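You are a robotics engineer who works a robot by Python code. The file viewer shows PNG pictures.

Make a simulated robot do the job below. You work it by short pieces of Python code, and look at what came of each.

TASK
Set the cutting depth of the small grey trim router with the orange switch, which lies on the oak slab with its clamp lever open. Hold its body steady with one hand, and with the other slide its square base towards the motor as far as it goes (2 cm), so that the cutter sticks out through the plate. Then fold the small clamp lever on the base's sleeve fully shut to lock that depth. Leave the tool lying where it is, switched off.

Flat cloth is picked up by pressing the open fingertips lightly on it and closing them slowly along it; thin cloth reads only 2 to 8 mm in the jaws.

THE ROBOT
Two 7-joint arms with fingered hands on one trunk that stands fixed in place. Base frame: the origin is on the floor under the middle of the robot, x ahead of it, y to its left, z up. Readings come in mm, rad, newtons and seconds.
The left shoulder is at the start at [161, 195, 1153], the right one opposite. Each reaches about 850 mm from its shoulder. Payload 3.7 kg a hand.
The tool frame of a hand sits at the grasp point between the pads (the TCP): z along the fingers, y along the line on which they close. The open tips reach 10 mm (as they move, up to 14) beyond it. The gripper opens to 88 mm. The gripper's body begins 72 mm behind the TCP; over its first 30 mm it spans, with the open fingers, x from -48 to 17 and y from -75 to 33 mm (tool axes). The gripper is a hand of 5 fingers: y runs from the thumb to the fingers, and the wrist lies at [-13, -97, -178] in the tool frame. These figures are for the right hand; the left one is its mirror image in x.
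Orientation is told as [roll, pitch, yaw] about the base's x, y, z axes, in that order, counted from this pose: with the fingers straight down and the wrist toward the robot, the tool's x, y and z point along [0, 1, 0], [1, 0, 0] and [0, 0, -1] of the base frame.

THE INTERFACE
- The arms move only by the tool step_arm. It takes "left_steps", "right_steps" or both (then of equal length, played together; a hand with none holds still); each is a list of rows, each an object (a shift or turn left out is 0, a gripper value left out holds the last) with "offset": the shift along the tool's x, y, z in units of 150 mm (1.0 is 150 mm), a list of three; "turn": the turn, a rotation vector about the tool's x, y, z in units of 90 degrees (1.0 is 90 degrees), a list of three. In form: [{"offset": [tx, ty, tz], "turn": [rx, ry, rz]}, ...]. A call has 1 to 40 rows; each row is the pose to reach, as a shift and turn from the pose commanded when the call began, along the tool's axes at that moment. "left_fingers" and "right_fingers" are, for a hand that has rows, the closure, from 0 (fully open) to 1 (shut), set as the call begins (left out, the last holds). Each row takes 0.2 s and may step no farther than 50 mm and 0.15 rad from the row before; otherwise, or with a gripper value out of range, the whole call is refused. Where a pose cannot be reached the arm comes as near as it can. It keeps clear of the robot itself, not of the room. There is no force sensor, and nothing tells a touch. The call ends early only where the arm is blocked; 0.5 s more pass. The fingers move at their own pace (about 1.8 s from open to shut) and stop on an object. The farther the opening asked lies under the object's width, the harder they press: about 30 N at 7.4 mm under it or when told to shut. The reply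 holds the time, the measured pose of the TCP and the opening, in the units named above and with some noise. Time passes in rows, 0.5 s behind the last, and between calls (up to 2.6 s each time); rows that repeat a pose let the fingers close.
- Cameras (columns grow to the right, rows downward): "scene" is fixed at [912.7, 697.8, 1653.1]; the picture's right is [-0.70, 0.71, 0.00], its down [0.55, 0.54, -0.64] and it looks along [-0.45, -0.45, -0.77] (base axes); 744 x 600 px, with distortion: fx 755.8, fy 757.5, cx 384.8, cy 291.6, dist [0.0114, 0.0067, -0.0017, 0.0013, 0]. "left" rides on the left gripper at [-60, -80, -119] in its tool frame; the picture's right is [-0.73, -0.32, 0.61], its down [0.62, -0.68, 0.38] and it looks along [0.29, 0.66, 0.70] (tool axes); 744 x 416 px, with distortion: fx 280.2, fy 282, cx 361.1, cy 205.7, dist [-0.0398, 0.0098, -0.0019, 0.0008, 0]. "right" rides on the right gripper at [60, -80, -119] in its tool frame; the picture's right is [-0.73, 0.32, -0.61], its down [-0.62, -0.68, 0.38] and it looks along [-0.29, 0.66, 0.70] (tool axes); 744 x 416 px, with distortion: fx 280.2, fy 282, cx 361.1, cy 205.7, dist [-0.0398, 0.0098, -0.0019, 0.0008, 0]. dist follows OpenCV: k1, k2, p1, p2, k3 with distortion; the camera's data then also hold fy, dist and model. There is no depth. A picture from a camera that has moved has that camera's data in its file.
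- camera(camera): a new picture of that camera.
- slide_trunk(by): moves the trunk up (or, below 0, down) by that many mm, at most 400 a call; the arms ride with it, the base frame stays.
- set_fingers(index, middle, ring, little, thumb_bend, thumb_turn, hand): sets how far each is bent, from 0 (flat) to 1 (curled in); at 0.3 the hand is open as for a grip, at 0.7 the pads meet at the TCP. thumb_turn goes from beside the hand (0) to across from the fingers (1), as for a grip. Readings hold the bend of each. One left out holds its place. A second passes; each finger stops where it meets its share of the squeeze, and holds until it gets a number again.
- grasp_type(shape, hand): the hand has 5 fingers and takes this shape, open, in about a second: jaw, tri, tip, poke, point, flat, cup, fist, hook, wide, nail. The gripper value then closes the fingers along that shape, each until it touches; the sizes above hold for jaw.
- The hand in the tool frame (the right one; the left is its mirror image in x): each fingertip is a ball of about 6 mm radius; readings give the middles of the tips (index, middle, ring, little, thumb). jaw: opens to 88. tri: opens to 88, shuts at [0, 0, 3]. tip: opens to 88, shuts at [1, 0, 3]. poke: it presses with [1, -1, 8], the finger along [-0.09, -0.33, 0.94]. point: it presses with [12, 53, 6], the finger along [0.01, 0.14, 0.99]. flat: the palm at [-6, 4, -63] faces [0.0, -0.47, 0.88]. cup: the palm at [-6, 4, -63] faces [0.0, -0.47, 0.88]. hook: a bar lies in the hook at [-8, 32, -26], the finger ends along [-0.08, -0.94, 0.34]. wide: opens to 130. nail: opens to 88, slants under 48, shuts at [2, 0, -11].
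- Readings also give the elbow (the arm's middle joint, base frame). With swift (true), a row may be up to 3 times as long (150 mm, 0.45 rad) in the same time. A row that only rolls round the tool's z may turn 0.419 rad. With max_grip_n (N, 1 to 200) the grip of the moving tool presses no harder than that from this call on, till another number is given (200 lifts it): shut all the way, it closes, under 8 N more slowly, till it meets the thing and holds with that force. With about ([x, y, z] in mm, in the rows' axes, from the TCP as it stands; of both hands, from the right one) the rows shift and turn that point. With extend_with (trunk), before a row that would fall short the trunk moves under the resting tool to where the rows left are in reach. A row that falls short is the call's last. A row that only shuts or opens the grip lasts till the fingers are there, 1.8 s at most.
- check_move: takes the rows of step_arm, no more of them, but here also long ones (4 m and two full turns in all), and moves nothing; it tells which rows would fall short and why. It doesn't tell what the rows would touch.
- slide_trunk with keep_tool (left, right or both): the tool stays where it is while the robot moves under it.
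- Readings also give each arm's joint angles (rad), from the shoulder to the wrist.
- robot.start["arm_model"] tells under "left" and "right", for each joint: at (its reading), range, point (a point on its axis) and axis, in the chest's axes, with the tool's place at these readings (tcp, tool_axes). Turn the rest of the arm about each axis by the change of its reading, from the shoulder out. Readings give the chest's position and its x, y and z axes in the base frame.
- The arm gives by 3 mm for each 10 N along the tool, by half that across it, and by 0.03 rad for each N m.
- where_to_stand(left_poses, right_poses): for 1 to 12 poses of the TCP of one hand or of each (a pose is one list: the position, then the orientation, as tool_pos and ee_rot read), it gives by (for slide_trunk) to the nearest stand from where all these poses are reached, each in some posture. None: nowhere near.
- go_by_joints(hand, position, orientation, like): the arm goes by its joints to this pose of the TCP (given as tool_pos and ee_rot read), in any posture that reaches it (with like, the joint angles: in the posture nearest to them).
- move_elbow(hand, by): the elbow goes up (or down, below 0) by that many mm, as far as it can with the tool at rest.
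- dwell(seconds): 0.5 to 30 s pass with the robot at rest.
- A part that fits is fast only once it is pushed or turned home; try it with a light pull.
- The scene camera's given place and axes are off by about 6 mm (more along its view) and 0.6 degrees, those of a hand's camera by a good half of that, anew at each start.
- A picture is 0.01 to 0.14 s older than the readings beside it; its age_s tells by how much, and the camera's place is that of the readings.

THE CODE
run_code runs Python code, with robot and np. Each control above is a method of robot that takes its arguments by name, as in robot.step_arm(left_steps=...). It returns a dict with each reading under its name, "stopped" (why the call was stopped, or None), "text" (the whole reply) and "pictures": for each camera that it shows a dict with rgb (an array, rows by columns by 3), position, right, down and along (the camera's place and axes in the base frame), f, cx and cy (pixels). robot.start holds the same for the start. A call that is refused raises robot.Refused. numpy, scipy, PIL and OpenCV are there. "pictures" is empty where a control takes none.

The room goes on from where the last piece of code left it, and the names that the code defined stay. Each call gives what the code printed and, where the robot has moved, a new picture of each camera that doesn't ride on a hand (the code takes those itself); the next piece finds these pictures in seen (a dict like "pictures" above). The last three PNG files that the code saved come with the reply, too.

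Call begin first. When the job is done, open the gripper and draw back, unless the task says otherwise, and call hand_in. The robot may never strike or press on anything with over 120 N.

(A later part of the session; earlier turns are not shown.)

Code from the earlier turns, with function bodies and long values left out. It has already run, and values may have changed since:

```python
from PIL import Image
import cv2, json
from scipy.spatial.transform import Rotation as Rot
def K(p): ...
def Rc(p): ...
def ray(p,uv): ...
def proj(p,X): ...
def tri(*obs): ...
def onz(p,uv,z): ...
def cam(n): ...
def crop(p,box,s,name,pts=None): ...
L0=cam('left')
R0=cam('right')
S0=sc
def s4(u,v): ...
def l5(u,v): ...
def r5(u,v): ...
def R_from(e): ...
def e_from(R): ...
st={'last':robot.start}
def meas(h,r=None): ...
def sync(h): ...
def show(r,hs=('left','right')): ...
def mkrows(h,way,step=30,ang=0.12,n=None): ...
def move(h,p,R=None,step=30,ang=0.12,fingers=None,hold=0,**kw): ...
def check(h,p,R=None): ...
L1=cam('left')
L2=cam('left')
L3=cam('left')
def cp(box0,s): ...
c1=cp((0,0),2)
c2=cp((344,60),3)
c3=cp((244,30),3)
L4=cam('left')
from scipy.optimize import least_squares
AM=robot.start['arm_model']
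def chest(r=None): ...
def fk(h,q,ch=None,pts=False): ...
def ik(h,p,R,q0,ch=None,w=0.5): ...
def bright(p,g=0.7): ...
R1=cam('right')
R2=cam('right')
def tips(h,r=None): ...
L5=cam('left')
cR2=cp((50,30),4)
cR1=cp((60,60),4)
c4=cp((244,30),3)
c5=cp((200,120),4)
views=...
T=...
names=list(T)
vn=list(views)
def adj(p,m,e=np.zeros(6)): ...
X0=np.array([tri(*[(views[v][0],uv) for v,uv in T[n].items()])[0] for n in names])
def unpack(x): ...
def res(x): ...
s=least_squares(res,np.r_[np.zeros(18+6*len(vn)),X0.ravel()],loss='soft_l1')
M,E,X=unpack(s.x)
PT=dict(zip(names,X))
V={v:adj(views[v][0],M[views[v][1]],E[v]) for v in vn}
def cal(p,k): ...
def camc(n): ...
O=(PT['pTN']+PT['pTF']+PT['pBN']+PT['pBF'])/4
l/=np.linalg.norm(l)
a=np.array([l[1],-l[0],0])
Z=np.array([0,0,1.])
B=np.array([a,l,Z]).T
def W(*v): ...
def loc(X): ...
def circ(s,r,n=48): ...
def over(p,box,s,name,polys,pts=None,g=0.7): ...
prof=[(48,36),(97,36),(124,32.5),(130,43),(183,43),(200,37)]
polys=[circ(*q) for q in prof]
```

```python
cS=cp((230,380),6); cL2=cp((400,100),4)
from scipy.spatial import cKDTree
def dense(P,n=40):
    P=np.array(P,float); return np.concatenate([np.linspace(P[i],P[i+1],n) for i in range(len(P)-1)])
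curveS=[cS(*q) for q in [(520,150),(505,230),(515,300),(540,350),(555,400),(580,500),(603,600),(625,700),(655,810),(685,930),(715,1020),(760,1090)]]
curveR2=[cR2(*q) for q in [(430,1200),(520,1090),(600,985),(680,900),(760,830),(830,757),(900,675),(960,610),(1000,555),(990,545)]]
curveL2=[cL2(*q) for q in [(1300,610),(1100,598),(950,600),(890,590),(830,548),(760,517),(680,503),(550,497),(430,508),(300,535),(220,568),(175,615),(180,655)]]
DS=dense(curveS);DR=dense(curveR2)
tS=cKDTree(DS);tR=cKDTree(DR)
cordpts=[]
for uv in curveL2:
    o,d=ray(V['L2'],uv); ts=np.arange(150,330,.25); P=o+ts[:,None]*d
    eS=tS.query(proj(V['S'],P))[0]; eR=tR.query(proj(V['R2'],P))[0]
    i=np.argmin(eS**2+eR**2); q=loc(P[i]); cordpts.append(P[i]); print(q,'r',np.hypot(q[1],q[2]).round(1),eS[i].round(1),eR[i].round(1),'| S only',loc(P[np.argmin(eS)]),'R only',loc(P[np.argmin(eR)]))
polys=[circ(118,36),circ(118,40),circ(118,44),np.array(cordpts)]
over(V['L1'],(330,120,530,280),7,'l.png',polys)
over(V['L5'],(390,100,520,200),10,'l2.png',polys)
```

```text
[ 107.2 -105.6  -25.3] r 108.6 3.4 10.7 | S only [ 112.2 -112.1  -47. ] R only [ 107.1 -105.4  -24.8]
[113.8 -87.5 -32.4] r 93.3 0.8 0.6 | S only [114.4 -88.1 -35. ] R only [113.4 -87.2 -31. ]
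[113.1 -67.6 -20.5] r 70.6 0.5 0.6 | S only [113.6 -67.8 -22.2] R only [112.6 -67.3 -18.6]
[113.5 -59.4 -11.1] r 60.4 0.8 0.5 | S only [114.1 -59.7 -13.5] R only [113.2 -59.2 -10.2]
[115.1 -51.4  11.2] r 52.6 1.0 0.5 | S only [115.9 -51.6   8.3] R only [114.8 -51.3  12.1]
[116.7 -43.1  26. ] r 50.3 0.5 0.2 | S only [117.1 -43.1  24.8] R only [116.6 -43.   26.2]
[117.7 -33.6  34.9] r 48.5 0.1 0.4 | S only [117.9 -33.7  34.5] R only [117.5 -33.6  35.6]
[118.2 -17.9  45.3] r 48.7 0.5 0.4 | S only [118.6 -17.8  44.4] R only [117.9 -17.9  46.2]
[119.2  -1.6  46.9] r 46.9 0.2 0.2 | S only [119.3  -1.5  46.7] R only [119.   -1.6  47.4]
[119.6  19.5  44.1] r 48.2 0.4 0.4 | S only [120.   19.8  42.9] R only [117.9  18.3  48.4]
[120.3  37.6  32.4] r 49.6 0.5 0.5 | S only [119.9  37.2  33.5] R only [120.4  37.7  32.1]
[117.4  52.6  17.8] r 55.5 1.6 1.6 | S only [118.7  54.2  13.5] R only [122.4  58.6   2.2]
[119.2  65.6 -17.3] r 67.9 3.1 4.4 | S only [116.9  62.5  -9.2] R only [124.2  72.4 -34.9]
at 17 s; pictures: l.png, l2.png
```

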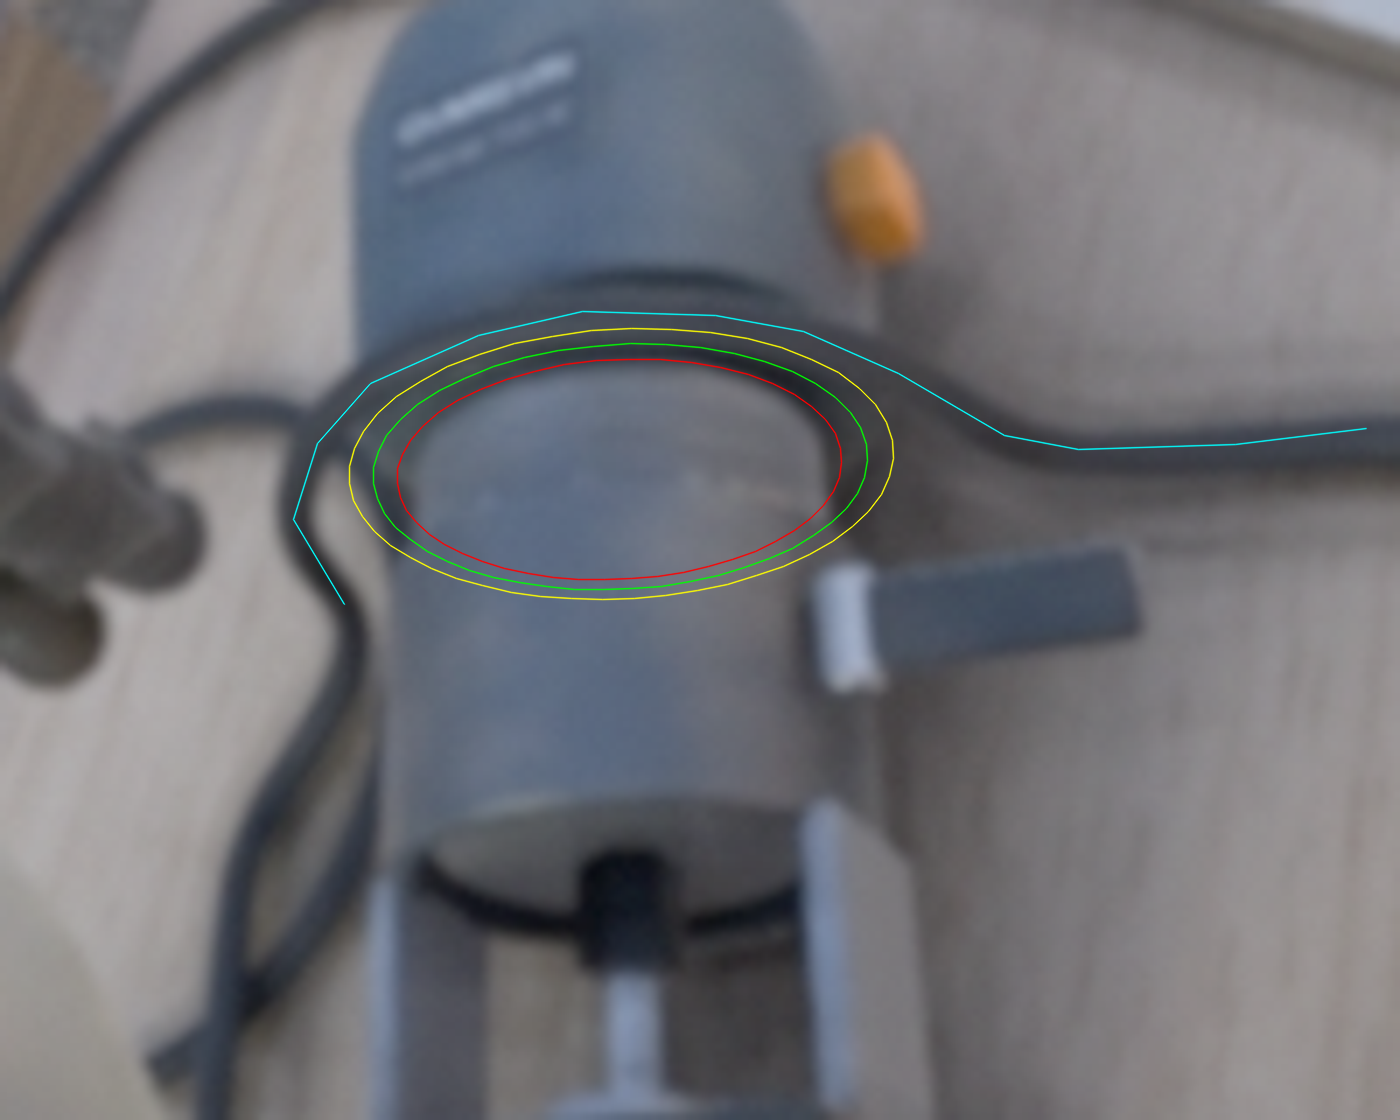

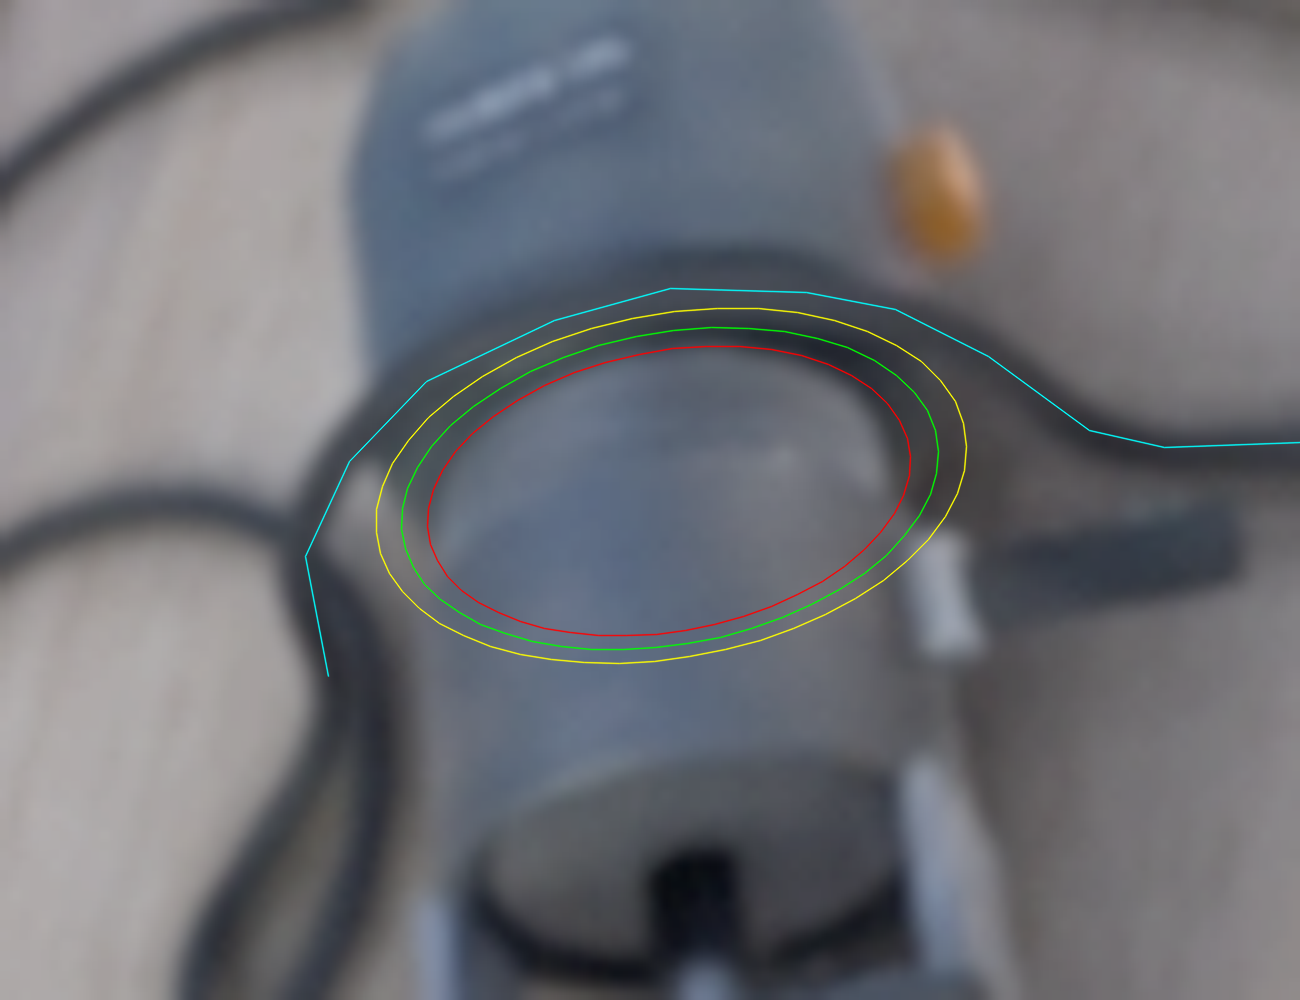

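```python
crop(bright(S0),(600,280,744,600),4,'s.png'); crop(bright(L0),(220,310,520,416),4,'l.png')
def Rl(rho,phi,psi):
    # y across the router, z down; rho leans wrist to +a, phi leans wrist to the robot, psi yaw
    Rb=np.array([-a,l,-Z]).T
    return Rot.from_rotvec(Z*psi).as_matrix()@Rot.from_rotvec(a*phi).as_matrix()@Rot.from_rotvec(l*rho).as_matrix()@Rb
qn=np.array(st['last']['right_joint angles']); qf=qn.copy(); qf[4]+=np.pi; qf[5]*=-1; qf[6]+=np.pi
for rho,phi,psi in [(0,.15,0),(0,.25,.1),(.2,.25,.1),(.2,.35,.1),(.3,.35,.1),(.3,.45,.1),(.2,.35,0)]:
    R=Rl(rho,phi,psi); p=W(176,0,0)
    for q0 in(qn,qf):
        q,e1,e2=ik('right',p,R,q0); P=fk('right',q,pts=True)[2]
        print((rho,phi,psi),np.round(q,2).tolist(),round(e1,1),round(e2,3),'elb',P[3],'wr',loc(P[5]),'cam',loc(p+R@[60,-80,-119]))
```

```text
(0, 0.15, 0) [2.26, -0.38, -1.57, 0.84, -1.76, 0.71, -2.92] 18.3 0.069 elb [ 541.   -43.2 1037.8] wr [ 189.5 -151.5  152.7] cam [116.  -96.9 105.7]
(0, 0.15, 0) [2.26, -0.38, -1.57, 0.84, 1.38, -0.71, 0.23] 18.3 0.069 elb [ 541.   -43.2 1037.8] wr [ 189.6 -151.5  152.7] cam [116.  -96.9 105.7]
(0, 0.25, 0.1) [2.29, -0.38, -1.67, 0.84, -1.64, 0.57, -2.98] 10.1 0.061 elb [ 541.1  -43.4 1044.6] wr [ 190.7 -152.1  143.3] cam [ 127.  -112.4   95.5]
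(0, 0.25, 0.1) [2.24, -0.38, -1.57, 0.8, 1.51, -0.62, 0.02] 10.1 0.036 elb [ 540.7  -43.2 1031.9] wr [ 201.6 -151.3  143.6] cam [ 127.  -112.4   95.5]
(0.2, 0.25, 0.1) [2.24, -0.35, -1.6, 0.84, -1.57, 0.59, -2.98] 17.0 0.142 elb [ 545.   -52.  1032.1] wr [ 203.8 -157.2  139.1] cam [ 151.9 -112.3  104.8]
(0.2, 0.25, 0.1) [2.23, -0.38, -1.57, 0.7, 1.88, -0.63, -0.22] 14.1 0.052 elb [ 540.6  -43.2 1028.4] wr [ 231.8 -152.8  137. ] cam [ 151.9 -112.3  104.8]
(0.2, 0.35, 0.1) [2.23, -0.32, -1.63, 0.9, -1.57, 0.47, -2.98] 14.2 0.125 elb [ 549.9  -63.3 1027.6] wr [ 208.  -165.5  125.9] cam [ 152.9 -122.1   93.3]
(0.2, 0.35, 0.1) [2.2, -0.38, -1.57, 0.68, 1.96, -0.57, -0.33] 6.2 0.022 elb [ 540.1  -43.2 1021.6] wr [ 235.7 -153.6  125.9] cam [ 152.9 -122.1   93.3]
(0.3, 0.35, 0.1) [2.19, -0.3, -1.56, 0.91, -1.57, 0.5, -2.98] 19.0 0.17 elb [ 551.5  -69.2 1015.8] wr [ 213.8 -169.4  123.1] cam [ 166.  -121.8   96. ]
(0.3, 0.35, 0.1) [2.19, -0.38, -1.57, 0.64, 2.14, -0.6, -0.45] 9.9 0.037 elb [ 539.8  -43.2 1018.5] wr [ 249.5 -155.7  119.9] cam [ 166.  -121.8   96. ]
(0.3, 0.45, 0.1) [2.18, -0.26, -1.6, 0.96, -1.57, 0.37, -2.98] 17.3 0.162 elb [ 555.1  -79.6 1011.5] wr [ 215.8 -177.6  108.6] cam [ 166.9 -130.8   83.5]
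(0.3, 0.45, 0.1) [2.17, -0.38, -1.57, 0.62, 2.26, -0.55, -0.61] 3.5 0.012 elb [ 539.   -43.2 1010.5] wr [ 254.  -157.3  106.6] cam [ 166.9 -130.8   83.5]
(0.2, 0.35, 0) [2.22, -0.34, -1.61, 0.83, -1.57, 0.5, -2.98] 6.5 0.054 elb [ 545.8  -54.3 1025.1] wr [ 210.2 -159.1  127. ] cam [ 140.8 -119.2   93.3]
(0.2, 0.35, 0) [2.21, -0.38, -1.57, 0.72, 1.75, -0.54, -0.08] 1.8 0.006 elb [ 540.1  -43.2 1021.9] wr [ 223.2 -152.5  127.4] cam [ 140.8 -119.2   93.3]
at 17 s; pictures: s.png, l.png
```

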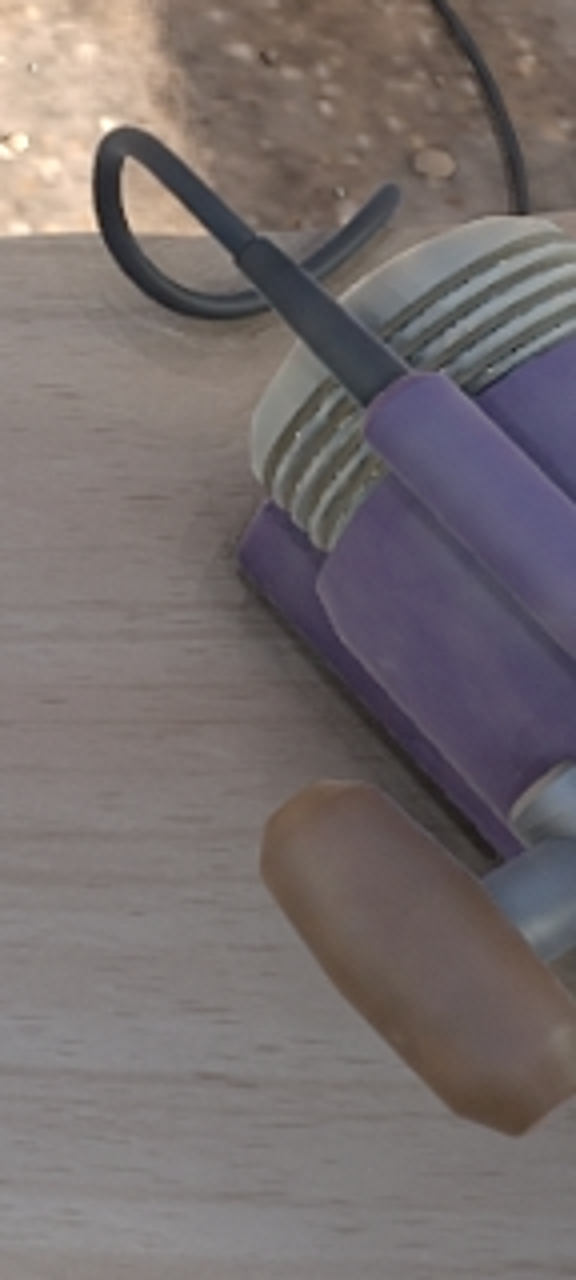

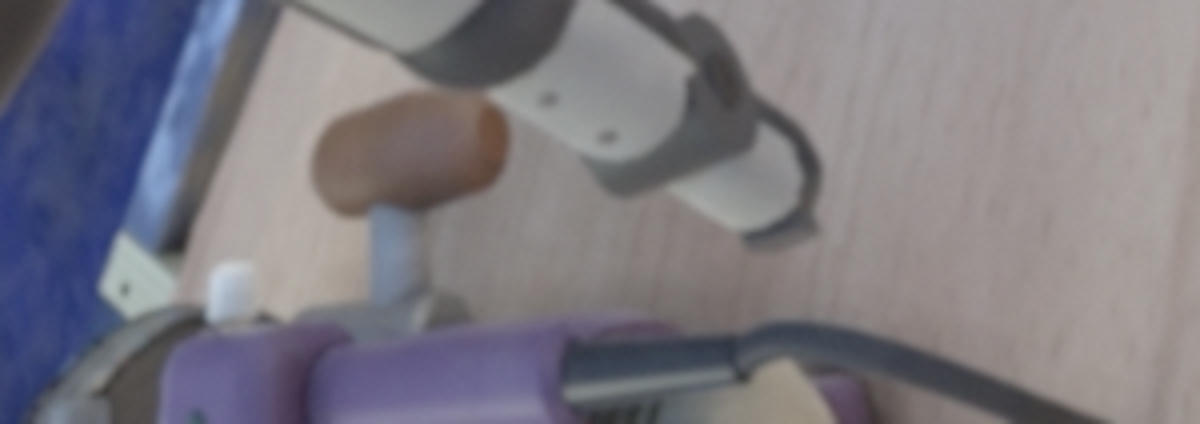

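```python
print(tri((V['S'],(662.5,343.7)),(V['L0'],(405,400))),tri((V['S'],(697.5,376)),(V['L0'],(362,403))))
print('table edge',[onz(V['S'],uv,837) for uv in [(330,343),(450,344),(560,342),(640,339),(735,334)]])
print('plug',loc(onz(V['S'],(489,424),855)),loc(onz(V['S'],(470,418),848)))
print('cord near',[loc(onz(V['S'],uv,841)) for uv in [(314,420),(325,392),(350,379),(380,378),(420,394),(450,409)]])
print('cord far',[loc(onz(V['S'],uv,841)) for uv in [(349,550),(380,580),(440,563),(370,556),(310,580),(175,570),(215,522)]])
r=robot.move_elbow(hand='left',by=120); show(r); print(r['left_joint angles'])
```

```text
(array([339.3, 572. , 969.9]), [0.5, 0.5]) (array([355.2, 621.5, 976. ]), [0.4, 0.4])
table edge [array([536.3, 237.9, 837. ]), array([425.9, 350.5, 837. ]), array([321.1, 450.8, 837. ]), array([242.4, 522.7, 837. ]), array([146.3, 607.3, 837. ])]
plug [-83.5 -34.  -26.4] [-67.  -51.7 -33.4]
cord near [array([ 112.9, -106.6,  -40.4]), array([  90.6, -141.3,  -40.4]), array([  55.8, -150.9,  -40.4]), array([  19.1, -141.6,  -40.4]), array([ -21.8, -104.8,  -40.4]), array([-50.1, -74.1, -40.4])]
cord far [array([114.1,  59. , -40.4]), array([ 91.3,  99. , -40.4]), array([ 25. , 100.2, -40.4]), array([ 94.2,  71.7, -40.4]), array([161.5,  77.9, -40.4]), array([295.3,  26.8, -40.4]), array([247. , -13.4, -40.4])]
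t 19.6 stopped None
  left [469.0, 501.1, 1120.7] [0.001, 0.001, -0.001] w 87.7 err [-1.   1.1  0.7] elbow [142.6, 509.8, 1093.7]
  right [703.2, 331.2, 970.0] [0.003, -0.149, 1.08] w 87.7 err [-1.8  1.2  0. ] elbow [549.0, -68.1, 1098.3]
[-1.07, 1.185, 2.559, 1.878, 1.895, -1.627, 0.082]
at 20 s; pictures: scene
```

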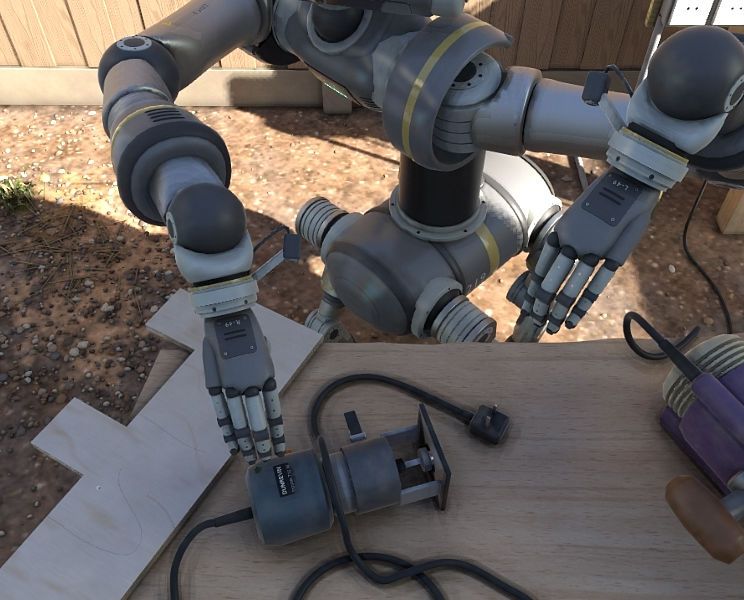

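```python
r=robot.grasp_type(shape='poke',hand='left'); show(r); print(r['left_fingertips'],r['left_bend'])
Lp=camc('left'); crop(bright(Lp),(0,0,744,416),2,'l.png',tips('left'))
Sp=camc('scene'); crop(bright(Sp),(480,130,720,370),4,'s.png',tips('left'))
def chest_est(d):
    th=np.radians(40.8+0.17*d); return np.array([226.2+0.68*d,0,1059.4-d]),Rot.from_euler('y',th).as_matrix()
rng=np.random.default_rng(0)
def enum(h,p,R,ch=None,n=40):
    rg=np.array(AM[h]['range']); out=[]
    for i in range(n):
        q0=rng.uniform(rg[:,0],rg[:,1]); q,e1,e2=ik(h,p,R,q0,ch,w=0.3)
        if e1<1 and e2<.01:
            P=fk(h,q,ch,pts=True)[2]; out.append((P[3][2],np.min(np.minimum(q-rg[:,0],rg[:,1]-q)),q,P[3]))
    out.sort(key=lambda t:-t[0]); return out
yawA=np.arctan2(a[1],a[0]); print(yawA)
for z,mg,q,e in enum('left',W(2.5,-8,28),R_from([0,0,yawA]),chest_est(40),60): print(np.round(q,2).tolist(),round(mg,2),e)
```

```text
t 21.2 stopped None
  left [469.3, 500.9, 1120.5] [0.001, 0.001, -0.001] w 0.0 err [-0.7  0.9  0.5] elbow [142.6, 509.8, 1093.7]
  right [703.3, 331.2, 969.7] [0.003, -0.149, 1.08] w 87.7 err [-1.7  1.2 -0.3] elbow [550.6, -69.4, 1098.3]
[[-2.3, 4.7, 4.4], [7.8, -2.3, -36.7], [20.8, -5.4, -42.2], [33.5, -6.9, -45.8], [-9.1, 0.8, -31.4]] [0.67, 0.91, 0.92, 0.92, 1.0, 0.94]
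-0.49707951588655463
[0.88, 2.55, -0.74, 1.99, 0.29, 0.62, 1.56] 0.02 [ 275.9  398.6 1269.5]
[0.88, 2.55, -0.74, 1.99, 0.29, 0.62, 1.56] 0.02 [ 275.9  398.6 1269.5]
[0.88, 2.55, -0.74, 1.99, 0.29, 0.62, 1.56] 0.02 [ 275.9  398.6 1269.5]
[0.88, 2.55, -0.75, 1.99, -2.84, -0.62, -1.59] 0.02 [ 276.5  398.6 1269.4]
[0.88, 2.55, -0.75, 1.99, -2.84, -0.62, -1.59] 0.02 [ 276.5  398.6 1269.4]
[0.88, 2.55, -0.75, 1.99, -2.84, -0.62, -1.59] 0.02 [ 276.5  398.6 1269.4]
[0.88, 2.55, -0.75, 1.99, -2.84, -0.62, -1.59] 0.02 [ 276.5  398.6 1269.4]
[0.89, 2.54, -0.74, 1.99, 0.27, 0.62, 1.58] 0.03 [ 274.   400.4 1268.1]
[1.16, 2.31, -0.7, 1.99, -0.38, 0.64, 2.14] 0.26 [ 221.9  454.7 1210. ]
[1.2, 2.27, -0.7, 1.99, -0.47, 0.66, 2.21] 0.29 [ 216.2  461.8 1199.4]
[2.95, -0.03, 1.73, 1.99, 1.56, 1.71, 0.76] 0.02 [ 554.4  215.7 1173.7]
[2.95, -0.03, 1.73, 1.99, 1.56, 1.71, 0.76] 0.02 [ 554.4  215.7 1173.7]
[2.95, -0.03, 1.73, 1.99, -1.58, -1.71, -2.39] 0.02 [ 554.4  215.8 1173.7]
[1.35, 2.17, -0.71, 1.99, 2.44, -0.74, -0.74] 0.4 [ 202.4  481.5 1164. ]
[1.36, 2.16, -0.72, 1.99, -0.72, 0.75, 2.42] 0.41 [ 201.2  483.4 1160.2]
[1.45, 2.11, -0.74, 1.99, -0.81, 0.8, 2.5] 0.46 [ 196.8  491.5 1141.8]
[1.62, 2.02, -0.81, 1.99, -0.95, 0.9, 2.6] 0.4 [ 192.3  503.9 1108. ]
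[2.69, -0.04, 1.53, 1.99, 1.72, 1.99, 0.78] 0.02 [ 586.6  211.  1100.5]
[2.69, -0.04, 1.53, 1.99, 1.72, 1.99, 0.78] 0.02 [ 586.6  211.  1100.5]
[2.69, -0.04, 1.53, 1.99, 1.72, 1.99, 0.78] 0.02 [ 586.6  211.  1100.5]
[2.69, -0.04, 1.53, 1.99, 1.72, 1.99, 0.78] 0.02 [ 586.6  211.  1100.5]
[2.69, -0.04, 1.53, 1.99, 1.72, 1.99, 0.78] 0.02 [ 586.6  211.  1100.5]
[2.69, -0.04, 1.53, 1.99, 1.72, 1.99, 0.78] 0.02 [ 586.6  211.  1100.5]
[2.13, 1.89, -1.11, 1.99, 1.97, -1.11, -0.4] 0.52 [ 195.8  519.8 1038.2]
[2.34, 1.86, -1.26, 1.99, 1.91, -1.18, -0.37] 0.52 [ 199.8  522.1 1018.2]
[2.35, 1.86, -1.27, 1.99, -1.23, 1.18, 2.77] 0.23 [ 200.   522.1 1017.4]
[2.35, 1.86, -1.27, 1.99, -1.23, 1.18, 2.77] 0.23 [ 200.1  522.2 1016.9]
[-0.74, 1.29, 1.83, 1.99, 1.9, -1.2, -0.36] 0.41 [ 201.2  522.6 1012.4]
[-0.54, 1.3, 1.68, 1.99, -1.28, 1.26, 2.8] 0.2 [206.1 523.4 995.2]
[-0.46, 1.3, 1.62, 1.99, 1.84, -1.28, -0.34] 0.52 [208.  523.6 989.5]
[-0.42, 1.3, 1.59, 1.99, -1.3, 1.29, 2.81] 0.19 [209.1 523.6 986. ]
[-0.34, 1.3, 1.52, 1.99, -1.32, 1.31, 2.82] 0.19 [211.5 523.6 979.4]
[2.81, 1.84, -1.63, 1.99, 1.82, -1.31, -0.33] 0.15 [211.8 523.6 978.7]
[-0.13, 1.29, 1.37, 1.99, -1.36, 1.37, 2.83] 0.17 [218.  523.  963.4]
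[-0.06, 1.29, 1.32, 1.99, -1.37, 1.39, 2.83] 0.17 [220.5 522.6 957.7]
[0.26, 1.25, 1.08, 1.99, 1.71, -1.5, -0.29] 0.51 [235.1 519.1 929.8]
[0.33, 1.24, 1.03, 1.99, -1.45, 1.53, 2.86] 0.15 [239.5 517.7 922.4]
[0.47, 1.2, 0.94, 1.99, -1.49, 1.59, 2.86] 0.14 [249.1 514.4 908. ]
[0.55, 1.18, 0.89, 1.99, 1.63, -1.63, -0.28] 0.38 [256.3 511.6 898.3]
[0.65, 1.15, 0.84, 1.99, 1.6, -1.69, -0.27] 0.32 [266.1 507.5 886.3]
[0.77, 1.1, 0.79, 1.99, 1.56, -1.76, -0.27] 0.25 [279.5 501.3 871.7]
[0.91, 1.03, 0.74, 1.99, -1.65, 1.87, 2.86] 0.14 [301.3 490.2 851.9]
[1.04, 0.94, 0.71, 1.99, -1.72, 1.99, 2.85] 0.02 [327.2 475.6 833.6]
[1.04, 0.94, 0.71, 1.99, -1.72, 1.99, 2.85] 0.02 [327.2 475.6 833.6]
at 21 s; pictures: scene, l.png, s.png
```

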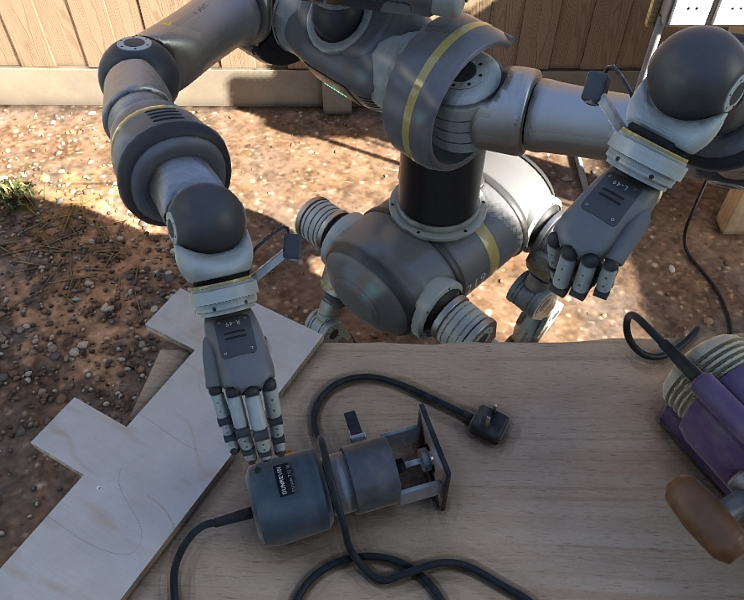

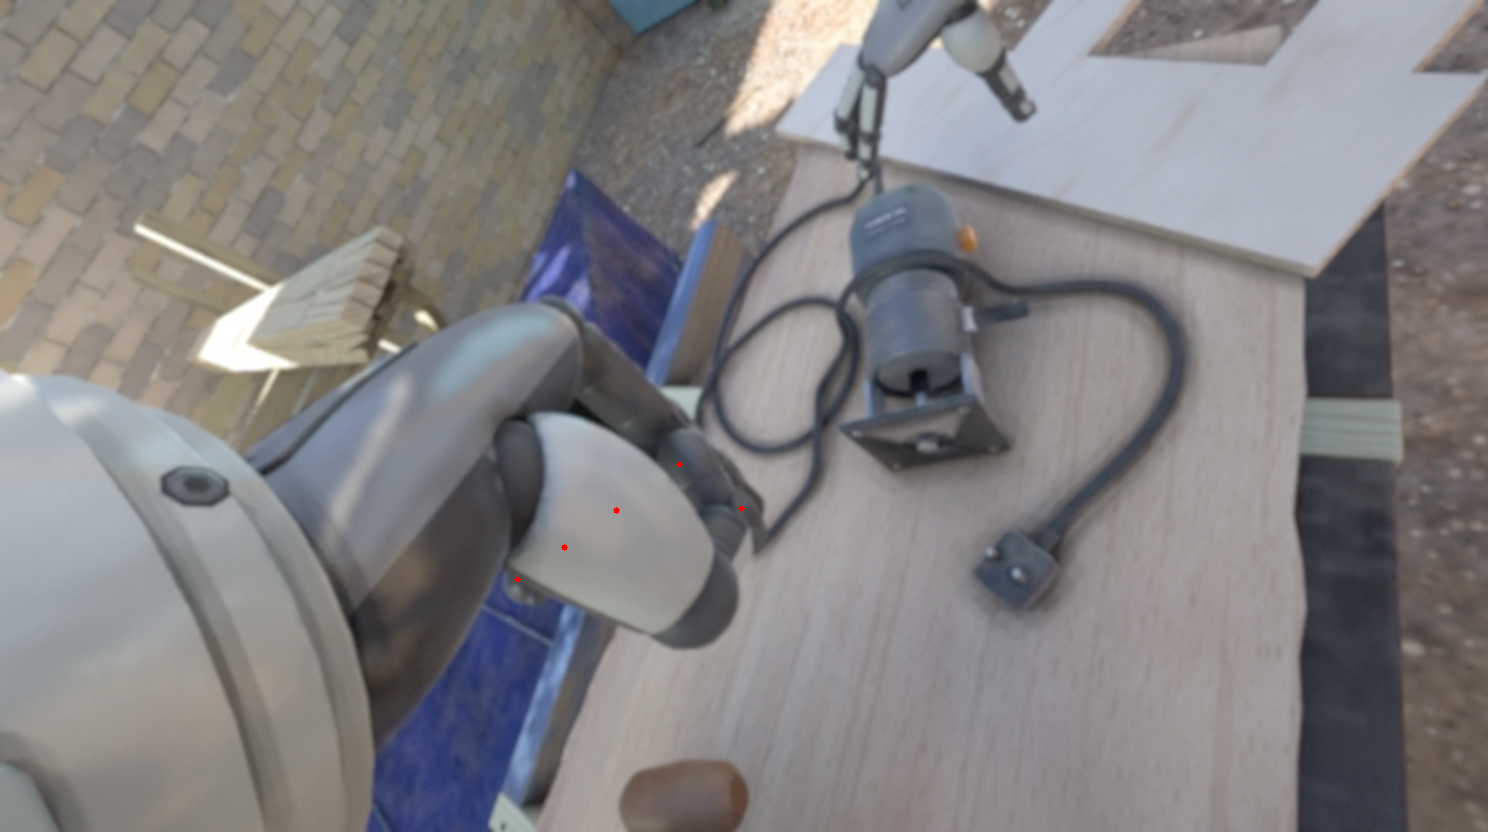

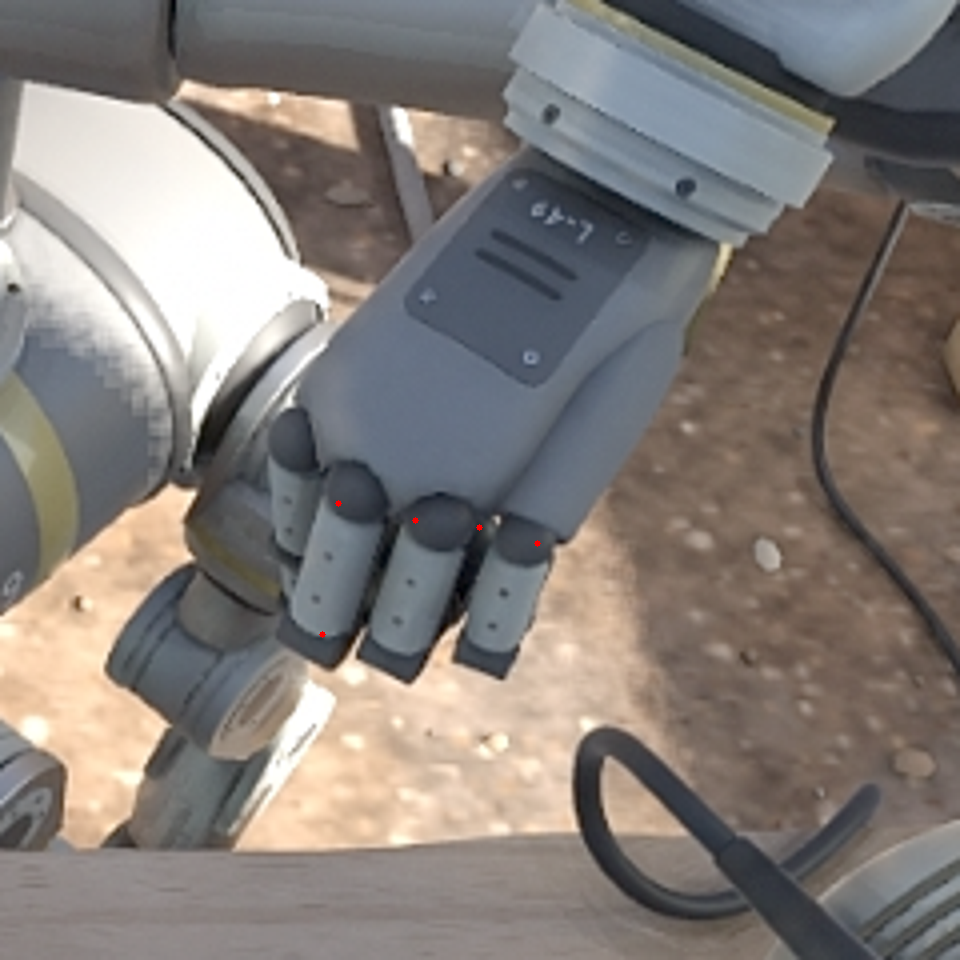

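```python
rgR=np.array(AM['right']['range']); rgL=np.array(AM['left']['range'])
for d in (40,70):
  for rho,phi,psi in [(0,.15,0),(0,.25,.1),(.15,.2,0),(.2,.25,.1),(.2,.35,0),(.3,.3,.1)]:
    R=Rl(rho,phi,psi); p=W(176,0,0)
    for q0 in(qn,qf):
        q,e1,e2=ik('right',p,R,q0,chest_est(d)); P=fk('right',q,chest_est(d),pts=True)[2]
        print(d,(rho,phi,psi),np.round(q,2).tolist(),round(e1,1),round(e2,3),'elb',P[3],'cam',loc(p+R@[60,-80,-119]))
def Rpoke(theta,pitch,yaw=0):
    Rb=np.array([l,a,-Z]).T
    return Rot.from_rotvec(Z*yaw).as_matrix()@Rot.from_rotvec(a*theta).as_matrix()@Rb@Rot.from_rotvec([-pitch,0,0]).as_matrix()
for th,pi_,yw in [(.7,.3,0),(.5,.3,.3)]:
    R=Rpoke(th,pi_,yw); p=W(95,-50,-18)-R@[-2.3,4.7,4.4]
    print('z',B.T@R[:,2]*10,'cam',loc(p+R@[-60,-80,-119]),'wrist',loc(p+R@[13,-97,-178]))
    for z,mg,q,e in enum('left',p,R,chest_est(50),50):
        if z>1040 and e[1]>380: print(np.round(q,2).tolist(),round(mg,2),e)
```

```text
40 (0, 0.15, 0) [2.48, -0.38, -1.57, 0.9, -1.71, 0.77, -2.85] 12.3 0.049 elb [ 563.8  -43.3 1027.3] cam [116.  -96.9 105.7]
40 (0, 0.15, 0) [2.48, -0.38, -1.57, 0.9, 1.43, -0.77, 0.3] 12.3 0.049 elb [ 563.8  -43.3 1027.3] cam [116.  -96.9 105.7]
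40 (0, 0.25, 0.1) [2.48, -0.38, -1.62, 0.87, -1.59, 0.66, -2.98] 3.3 0.022 elb [ 563.8  -43.3 1027.6] cam [ 127.  -112.4   95.5]
40 (0, 0.25, 0.1) [2.46, -0.38, -1.57, 0.86, 1.54, -0.68, 0.11] 3.2 0.012 elb [ 564.2  -43.3 1021. ] cam [ 127.  -112.4   95.5]
40 (0.15, 0.2, 0) [2.46, -0.38, -1.57, 0.82, -1.5, 0.71, -2.98] 6.8 0.026 elb [ 564.2  -43.3 1021.2] cam [ 134.5 -103.6  108.2]
40 (0.15, 0.2, 0) [2.46, -0.38, -1.57, 0.82, 1.65, -0.71, 0.16] 6.8 0.026 elb [ 564.2  -43.3 1021.3] cam [ 134.5 -103.6  108.2]
40 (0.2, 0.25, 0.1) [2.4, -0.34, -1.5, 0.89, -1.57, 0.69, -2.98] 11.0 0.094 elb [ 570.3  -54.9 1006.5] cam [ 151.9 -112.3  104.8]
40 (0.2, 0.25, 0.1) [2.44, -0.38, -1.57, 0.75, 1.89, -0.68, -0.12] 5.8 0.023 elb [ 564.5  -43.3 1015.4] cam [ 151.9 -112.3  104.8]
40 (0.2, 0.35, 0) [2.38, -0.33, -1.52, 0.89, -1.57, 0.59, -2.98] 0.5 0.004 elb [ 572.1  -58.9 1000.2] cam [ 140.8 -119.2   93.3]
40 (0.2, 0.35, 0) [2.33, -0.34, -1.42, 0.89, 1.48, -0.65, 0.14] 0.0 0.0 elb [570.6 -56.7 987.2] cam [ 140.8 -119.2   93.3]
40 (0.3, 0.3, 0.1) [2.34, -0.31, -1.45, 0.93, -1.57, 0.65, -2.98] 13.8 0.123 elb [574.9 -66.1 990.6] cam [ 165.5 -116.9  101.9]
40 (0.3, 0.3, 0.1) [2.41, -0.38, -1.57, 0.7, 2.08, -0.67, -0.28] 4.2 0.016 elb [ 564.6  -43.3 1007.8] cam [ 165.5 -116.9  101.9]
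70 (0, 0.15, 0) [2.65, -0.38, -1.57, 0.94, -1.66, 0.81, -2.8] 8.8 0.036 elb [ 579.9  -43.3 1021. ] cam [116.  -96.9 105.7]
70 (0, 0.15, 0) [2.65, -0.38, -1.57, 0.94, 1.48, -0.81, 0.35] 8.8 0.036 elb [ 579.9  -43.3 1021. ] cam [116.  -96.9 105.7]
70 (0, 0.25, 0.1) [2.55, -0.38, -1.45, 0.92, -1.72, 0.8, -2.97] 0.0 0.0 elb [583.1 -43.8 995.4] cam [ 127.  -112.4   95.5]
70 (0, 0.25, 0.1) [2.55, -0.38, -1.45, 0.92, 1.42, -0.8, 0.17] 0.0 0.0 elb [583.1 -43.8 995.4] cam [ 127.  -112.4   95.5]
70 (0.15, 0.2, 0) [2.63, -0.38, -1.57, 0.86, -1.46, 0.75, -2.92] 2.5 0.01 elb [ 580.9  -43.3 1014. ] cam [ 134.5 -103.6  108.2]
70 (0.15, 0.2, 0) [2.63, -0.38, -1.57, 0.86, 1.68, -0.75, 0.22] 2.5 0.01 elb [ 580.9  -43.3 1014. ] cam [ 134.5 -103.6  108.2]
70 (0.2, 0.25, 0.1) [2.52, -0.34, -1.43, 0.92, -1.57, 0.76, -2.98] 6.7 0.059 elb [589.2 -55.2 987. ] cam [ 151.9 -112.3  104.8]
70 (0.2, 0.25, 0.1) [2.6, -0.38, -1.57, 0.8, 1.91, -0.72, -0.05] 0.8 0.003 elb [ 581.8  -43.3 1006.7] cam [ 151.9 -112.3  104.8]
70 (0.2, 0.35, 0) [2.47, -0.31, -1.4, 0.99, -1.72, 0.69, -2.87] 0.0 0.0 elb [593.9 -65.4 972.2] cam [ 140.8 -119.2   93.3]
70 (0.2, 0.35, 0) [2.47, -0.31, -1.4, 0.99, 1.42, -0.69, 0.27] 0.0 0.0 elb [594.  -65.4 972.1] cam [ 140.8 -119.2   93.3]
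70 (0.3, 0.3, 0.1) [2.46, -0.31, -1.38, 0.96, -1.57, 0.73, -2.98] 9.4 0.085 elb [594.2 -66.  969.8] cam [ 165.5 -116.9  101.9]
70 (0.3, 0.3, 0.1) [2.45, -0.38, -1.32, 0.77, 1.74, -0.81, -0.12] 0.0 0.0 elb [584.1 -44.1 969.5] cam [ 165.5 -116.9  101.9]
z [ 3.   6.2 -7.3] cam [ -22.4 -154.    15.9] wrist [ -56.1 -131.2  102.1]
[0.75, 2.55, -0.61, 2.49, 2.43, 0.69, -1.01] 0.02 [ 326.6  396.1 1255.7]
[0.75, 2.55, -0.61, 2.49, 2.43, 0.69, -1.01] 0.02 [ 326.6  396.1 1255.7]
[0.75, 2.55, -0.61, 2.49, 2.43, 0.69, -1.01] 0.02 [ 326.6  396.1 1255.7]
[0.84, 2.44, -0.61, 2.49, -0.6, -0.61, 1.95] 0.02 [ 301.6  423.1 1236.8]
[1.04, 2.25, -0.65, 2.49, 2.84, 0.5, -1.62] 0.02 [ 261.9  464.8 1191.1]
[1.04, 2.25, -0.65, 2.49, 2.84, 0.5, -1.62] 0.02 [ 261.9  464.8 1191.1]
[1.07, 2.23, -0.66, 2.49, -0.25, -0.49, 1.47] 0.02 [ 257.6  469.3 1184.4]
[1.13, 2.18, -0.68, 2.49, -0.15, -0.48, 1.33] 0.02 [ 249.1  478.  1170.3]
[1.49, 2.0, -0.88, 2.49, -2.84, 0.5, -2.39] 0.02 [ 219.3  507.1 1100.8]
[1.8, 1.92, -1.11, 2.49, 0.5, -0.56, 0.48] 0.02 [ 208.4  516.6 1057.7]
[1.95, 1.9, -1.23, 2.49, 0.56, -0.59, 0.39] 0.02 [ 205.5  518.9 1041. ]
z [ 1.5  5.2 -8.4] cam [  11.  -175.6   35.8] wrist [ -32.9 -147.9  115.9]
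at 21 s; pictures: none, as the robot has not moved
```

```python
def chain(pts,n=4):
    pts=np.array(pts,float); return np.concatenate([np.linspace(pts[i],pts[i+1],n,endpoint=False) for i in range(len(pts)-1)]+[pts[-1:]])
common=[chain([[x,25,-52,9],[13+(x-13)*.6,-40,-98,14]]) for x in(-11,6,23,39)]+[chain([[13,-55,-122,38],[13,-97,-178,46]]),chain([[-60,-80,-119,24],[-25,-78,-140,10]])]
poke=np.concatenate(common+[chain([[-4,10,-8,6.5],[-7,19,-23,7],[-12,25,-52,8]])]+[chain([[x,27,-50,8],[x,14,-18,8],[x,-4,-22,7]]) for x in(8,22,38)]+[chain([[-5,-25,-85,16],[-3,-36,-48,11],[-6,-15,-32,9],[-9,1,-31,7]])])
grip=np.concatenate(common+[chain([[-5,-25,-85,16],[-2,-45,-42,12],[0,-50,0,8]])]+[chain([[x,27,-50,8],[x,44,-25,8],[x,50,2,7]]) for x in(-8,8,22,38)])*[-1,1,1,1]
def placed(Hm,p,R): return np.c_[loc(p+Hm[:,:3]@R.T),Hm[:,3]]
def sd_box(P,c,h):
    d=np.abs(P-c)-h; return np.linalg.norm(np.maximum(d,0),axis=1)+np.minimum(d.max(1),0)
def sd_cyl(P,s0,s1,r):
    d=np.c_[np.abs(P[:,0]-(s0+s1)/2)-(s1-s0)/2,np.hypot(P[:,1],P[:,2])-r]; return np.linalg.norm(np.maximum(d,0),axis=1)+np.minimum(d.max(1),0)
cordL=dense([[-50,-74,-40],[-22,-105,-40],[19,-142,-40],[56,-151,-40],[91,-141,-40],[112,-107,-40],[113.8,-87.5,-33],[113,-68,-20.5],[113.5,-59.4,-11],[115,-51.4,11],[117,-43,26],[118,-18,45],[119,0,47],[120,37,32],[118,54,13]],5)
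def clear(Q,RQ,sh=20):
    P=Q[:,:3];r=Q[:,3]
    d={'sleeve':sd_cyl(P,49+sh,98+sh,36.5),'motor':sd_cyl(P,124,200,44),'plate':sd_box(P,[sh+2.5,0,0],[2.5,44,44]),'post':sd_box(P,[sh+27,-35.5,0],[24,2.5,10]),'table':P[:,2]+44,
       'switch':sd_box(P,[155,-48,0],[7,6,7]),'plug':sd_box(P,[-83,-34,-28],[28,28,25]),'cord':np.linalg.norm(P[:,None]-cordL[None],axis=2).min(1)-4,'right':(np.linalg.norm(P[:,None]-RQ[None,:,:3],axis=2)-RQ[None,:,3]).min(1)}
    return {k:round(float((v-r).min()),1) for k,v in d.items()}
Hh=np.array([-41.3,12.5]); TIP=np.array([-2.3,4.7,4.4])
def arc(al,rad=28,off=8,s=94):
    al=np.radians(al); v=Hh+rad*np.array([-np.sin(al),-np.cos(al)])+off*np.array([-np.cos(al),np.sin(al)]); return W(s,*v)
RQ=placed(grip,W(176,0,0),Rl(.15,.35,0))
out=[]
for th in np.arange(.3,1.21,.15):
  for pi_ in np.arange(-.2,.8,.15):
    for yw in np.arange(-.3,1.0,.2):
        R=Rpoke(th,pi_,yw); cs=[clear(placed(poke,arc(al)-R@TIP,R),RQ) for al in(85,40,0)]
        c={k:min(x[k] for x in cs) for k in cs[0]}
        wr=arc(0)-R@TIP+R@[13,-97,-178]
        out.append((min(c['sleeve']+3,c['cord']+3,c['plate'],c['post'],c['table'],c['right']-8),np.round([th,pi_,yw],2).tolist(),c,round(np.linalg.norm(wr-[241,195,1046]))))
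out.sort(key=lambda t:-t[0])
for o in out[:25]: print(o)
```

```text
(7.4, [0.9, 0.25, -0.3], {'sleeve': 5.7, 'motor': 18.8, 'plate': 11.7, 'post': 8.0, 'table': 20.6, 'switch': 45.0, 'plug': 38.7, 'cord': 6.6, 'right': 15.4}, 308)
(6.4, [0.9, 0.4, -0.1], {'sleeve': 5.0, 'motor': 23.0, 'plate': 15.7, 'post': 6.4, 'table': 9.5, 'switch': 47.8, 'plug': 41.0, 'cord': 10.3, 'right': 18.9}, 299)
(6.0, [0.75, 0.55, 0.3], {'sleeve': 3.0, 'motor': 26.5, 'plate': 31.0, 'post': 6.0, 'table': 9.8, 'switch': 45.4, 'plug': 57.2, 'cord': 8.0, 'right': 17.1}, 276)
(5.6, [0.9, 0.4, 0.1], {'sleeve': 8.0, 'motor': 24.1, 'plate': 28.3, 'post': 9.6, 'table': 9.5, 'switch': 45.5, 'plug': 60.3, 'cord': 8.0, 'right': 13.6}, 277)
(4.7, [0.75, 0.4, 0.1], {'sleeve': 1.7, 'motor': 23.2, 'plate': 25.2, 'post': 5.4, 'table': 24.2, 'switch': 45.5, 'plug': 58.9, 'cord': 8.1, 'right': 15.4}, 285)
(4.5, [0.75, 0.25, -0.1], {'sleeve': 1.5, 'motor': 17.4, 'plate': 20.5, 'post': 7.1, 'table': 30.6, 'switch': 43.7, 'plug': 64.2, 'cord': 6.4, 'right': 13.6}, 297)
(4.1, [0.6, 0.7, 0.7], {'sleeve': 2.2, 'motor': 24.6, 'plate': 27.8, 'post': 4.9, 'table': 4.8, 'switch': 41.3, 'plug': 77.4, 'cord': 5.9, 'right': 12.1}, 263)
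(3.8000000000000007, [0.75, 0.55, 0.5], {'sleeve': 4.9, 'motor': 24.5, 'plate': 35.1, 'post': 9.4, 'table': 9.8, 'switch': 40.6, 'plug': 78.5, 'cord': 5.2, 'right': 11.8}, 264)
(3.5, [0.9, 0.25, -0.1], {'sleeve': 7.8, 'motor': 19.6, 'plate': 24.0, 'post': 10.2, 'table': 20.6, 'switch': 44.2, 'plug': 62.0, 'cord': 7.2, 'right': 11.5}, 284)
(3.5, [1.05, 0.25, -0.3], {'sleeve': 11.3, 'motor': 23.3, 'plate': 14.3, 'post': 10.6, 'table': 3.5, 'switch': 46.5, 'plug': 39.6, 'cord': 10.2, 'right': 14.1}, 298)
(3.2, [0.9, 0.4, -0.3], {'sleeve': 2.5, 'motor': 21.9, 'plate': 3.2, 'post': 4.0, 'table': 9.5, 'switch': 48.5, 'plug': 20.7, 'cord': 10.0, 'right': 23.6}, 329)
(2.7, [0.75, 0.25, -0.3], {'sleeve': -0.3, 'motor': 15.1, 'plate': 8.9, 'post': 6.4, 'table': 30.6, 'switch': 43.6, 'plug': 38.7, 'cord': 4.1, 'right': 16.8}, 321)
(2.5999999999999996, [0.75, 0.4, 0.3], {'sleeve': 2.9, 'motor': 23.2, 'plate': 37.5, 'post': 8.5, 'table': 24.2, 'switch': 40.9, 'plug': 77.0, 'cord': 5.4, 'right': 10.6}, 270)
(2.3, [0.6, 0.7, 0.5], {'sleeve': -0.7, 'motor': 26.5, 'plate': 26.6, 'post': 2.3, 'table': 4.8, 'switch': 45.6, 'plug': 54.4, 'cord': 8.4, 'right': 18.5}, 274)
(2.0, [0.75, 0.55, 0.1], {'sleeve': -1.0, 'motor': 26.8, 'plate': 18.3, 'post': 2.1, 'table': 9.8, 'switch': 48.7, 'plug': 37.3, 'cord': 10.3, 'right': 22.8}, 299)
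(1.9000000000000004, [0.75, 0.1, -0.3], {'sleeve': 2.5, 'motor': 11.7, 'plate': 17.2, 'post': 10.4, 'table': 30.3, 'switch': 40.0, 'plug': 58.9, 'cord': 0.7, 'right': 9.9}, 307)
(1.8, [0.6, 0.55, 0.5], {'sleeve': -1.2, 'motor': 24.4, 'plate': 32.3, 'post': 5.1, 'table': 22.2, 'switch': 41.1, 'plug': 72.3, 'cord': 5.9, 'right': 11.3}, 267)
(1.8, [0.75, 0.4, -0.1], {'sleeve': -1.2, 'motor': 21.0, 'plate': 12.8, 'post': 3.1, 'table': 24.2, 'switch': 47.3, 'plug': 43.5, 'cord': 9.9, 'right': 20.7}, 310)
(1.1999999999999993, [0.75, 0.25, 0.1], {'sleeve': 2.0, 'motor': 19.6, 'plate': 32.4, 'post': 8.8, 'table': 30.6, 'switch': 41.2, 'plug': 79.0, 'cord': 5.2, 'right': 9.2}, 279)
(1.0999999999999996, [0.9, 0.4, 0.3], {'sleeve': 9.1, 'motor': 23.5, 'plate': 40.7, 'post': 13.0, 'table': 9.5, 'switch': 41.2, 'plug': 80.9, 'cord': 5.1, 'right': 9.1}, 265)
(0.5999999999999996, [1.05, 0.25, -0.1], {'sleeve': 13.8, 'motor': 22.8, 'plate': 27.0, 'post': 13.7, 'table': 3.5, 'switch': 44.7, 'plug': 60.5, 'cord': 8.2, 'right': 8.6}, 276)
(0.0, [0.9, 0.1, -0.3], {'sleeve': 8.5, 'motor': 15.6, 'plate': 20.5, 'post': 12.0, 'table': 28.7, 'switch': 41.4, 'plug': 58.1, 'cord': 3.1, 'right': 8.0}, 292)
(-0.20000000000000018, [0.75, 0.1, -0.1], {'sleeve': 2.0, 'motor': 13.8, 'plate': 28.4, 'post': 11.1, 'table': 30.3, 'switch': 39.7, 'plug': 83.6, 'cord': 2.8, 'right': 7.8}, 290)
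(-0.2999999999999998, [0.6, 0.55, 0.3], {'sleeve': -3.3, 'motor': 26.2, 'plate': 23.0, 'post': 1.7, 'table': 22.2, 'switch': 45.3, 'plug': 53.0, 'cord': 8.3, 'right': 17.5}, 283)
(-0.3999999999999999, [0.75, 0.4, -0.3], {'sleeve': -3.4, 'motor': 18.5, 'plate': 1.0, 'post': 2.5, 'table': 24.2, 'switch': 47.1, 'plug': 19.5, 'cord': 7.6, 'right': 24.8}, 340)
at 21 s; pictures: none, as the robot has not moved
```

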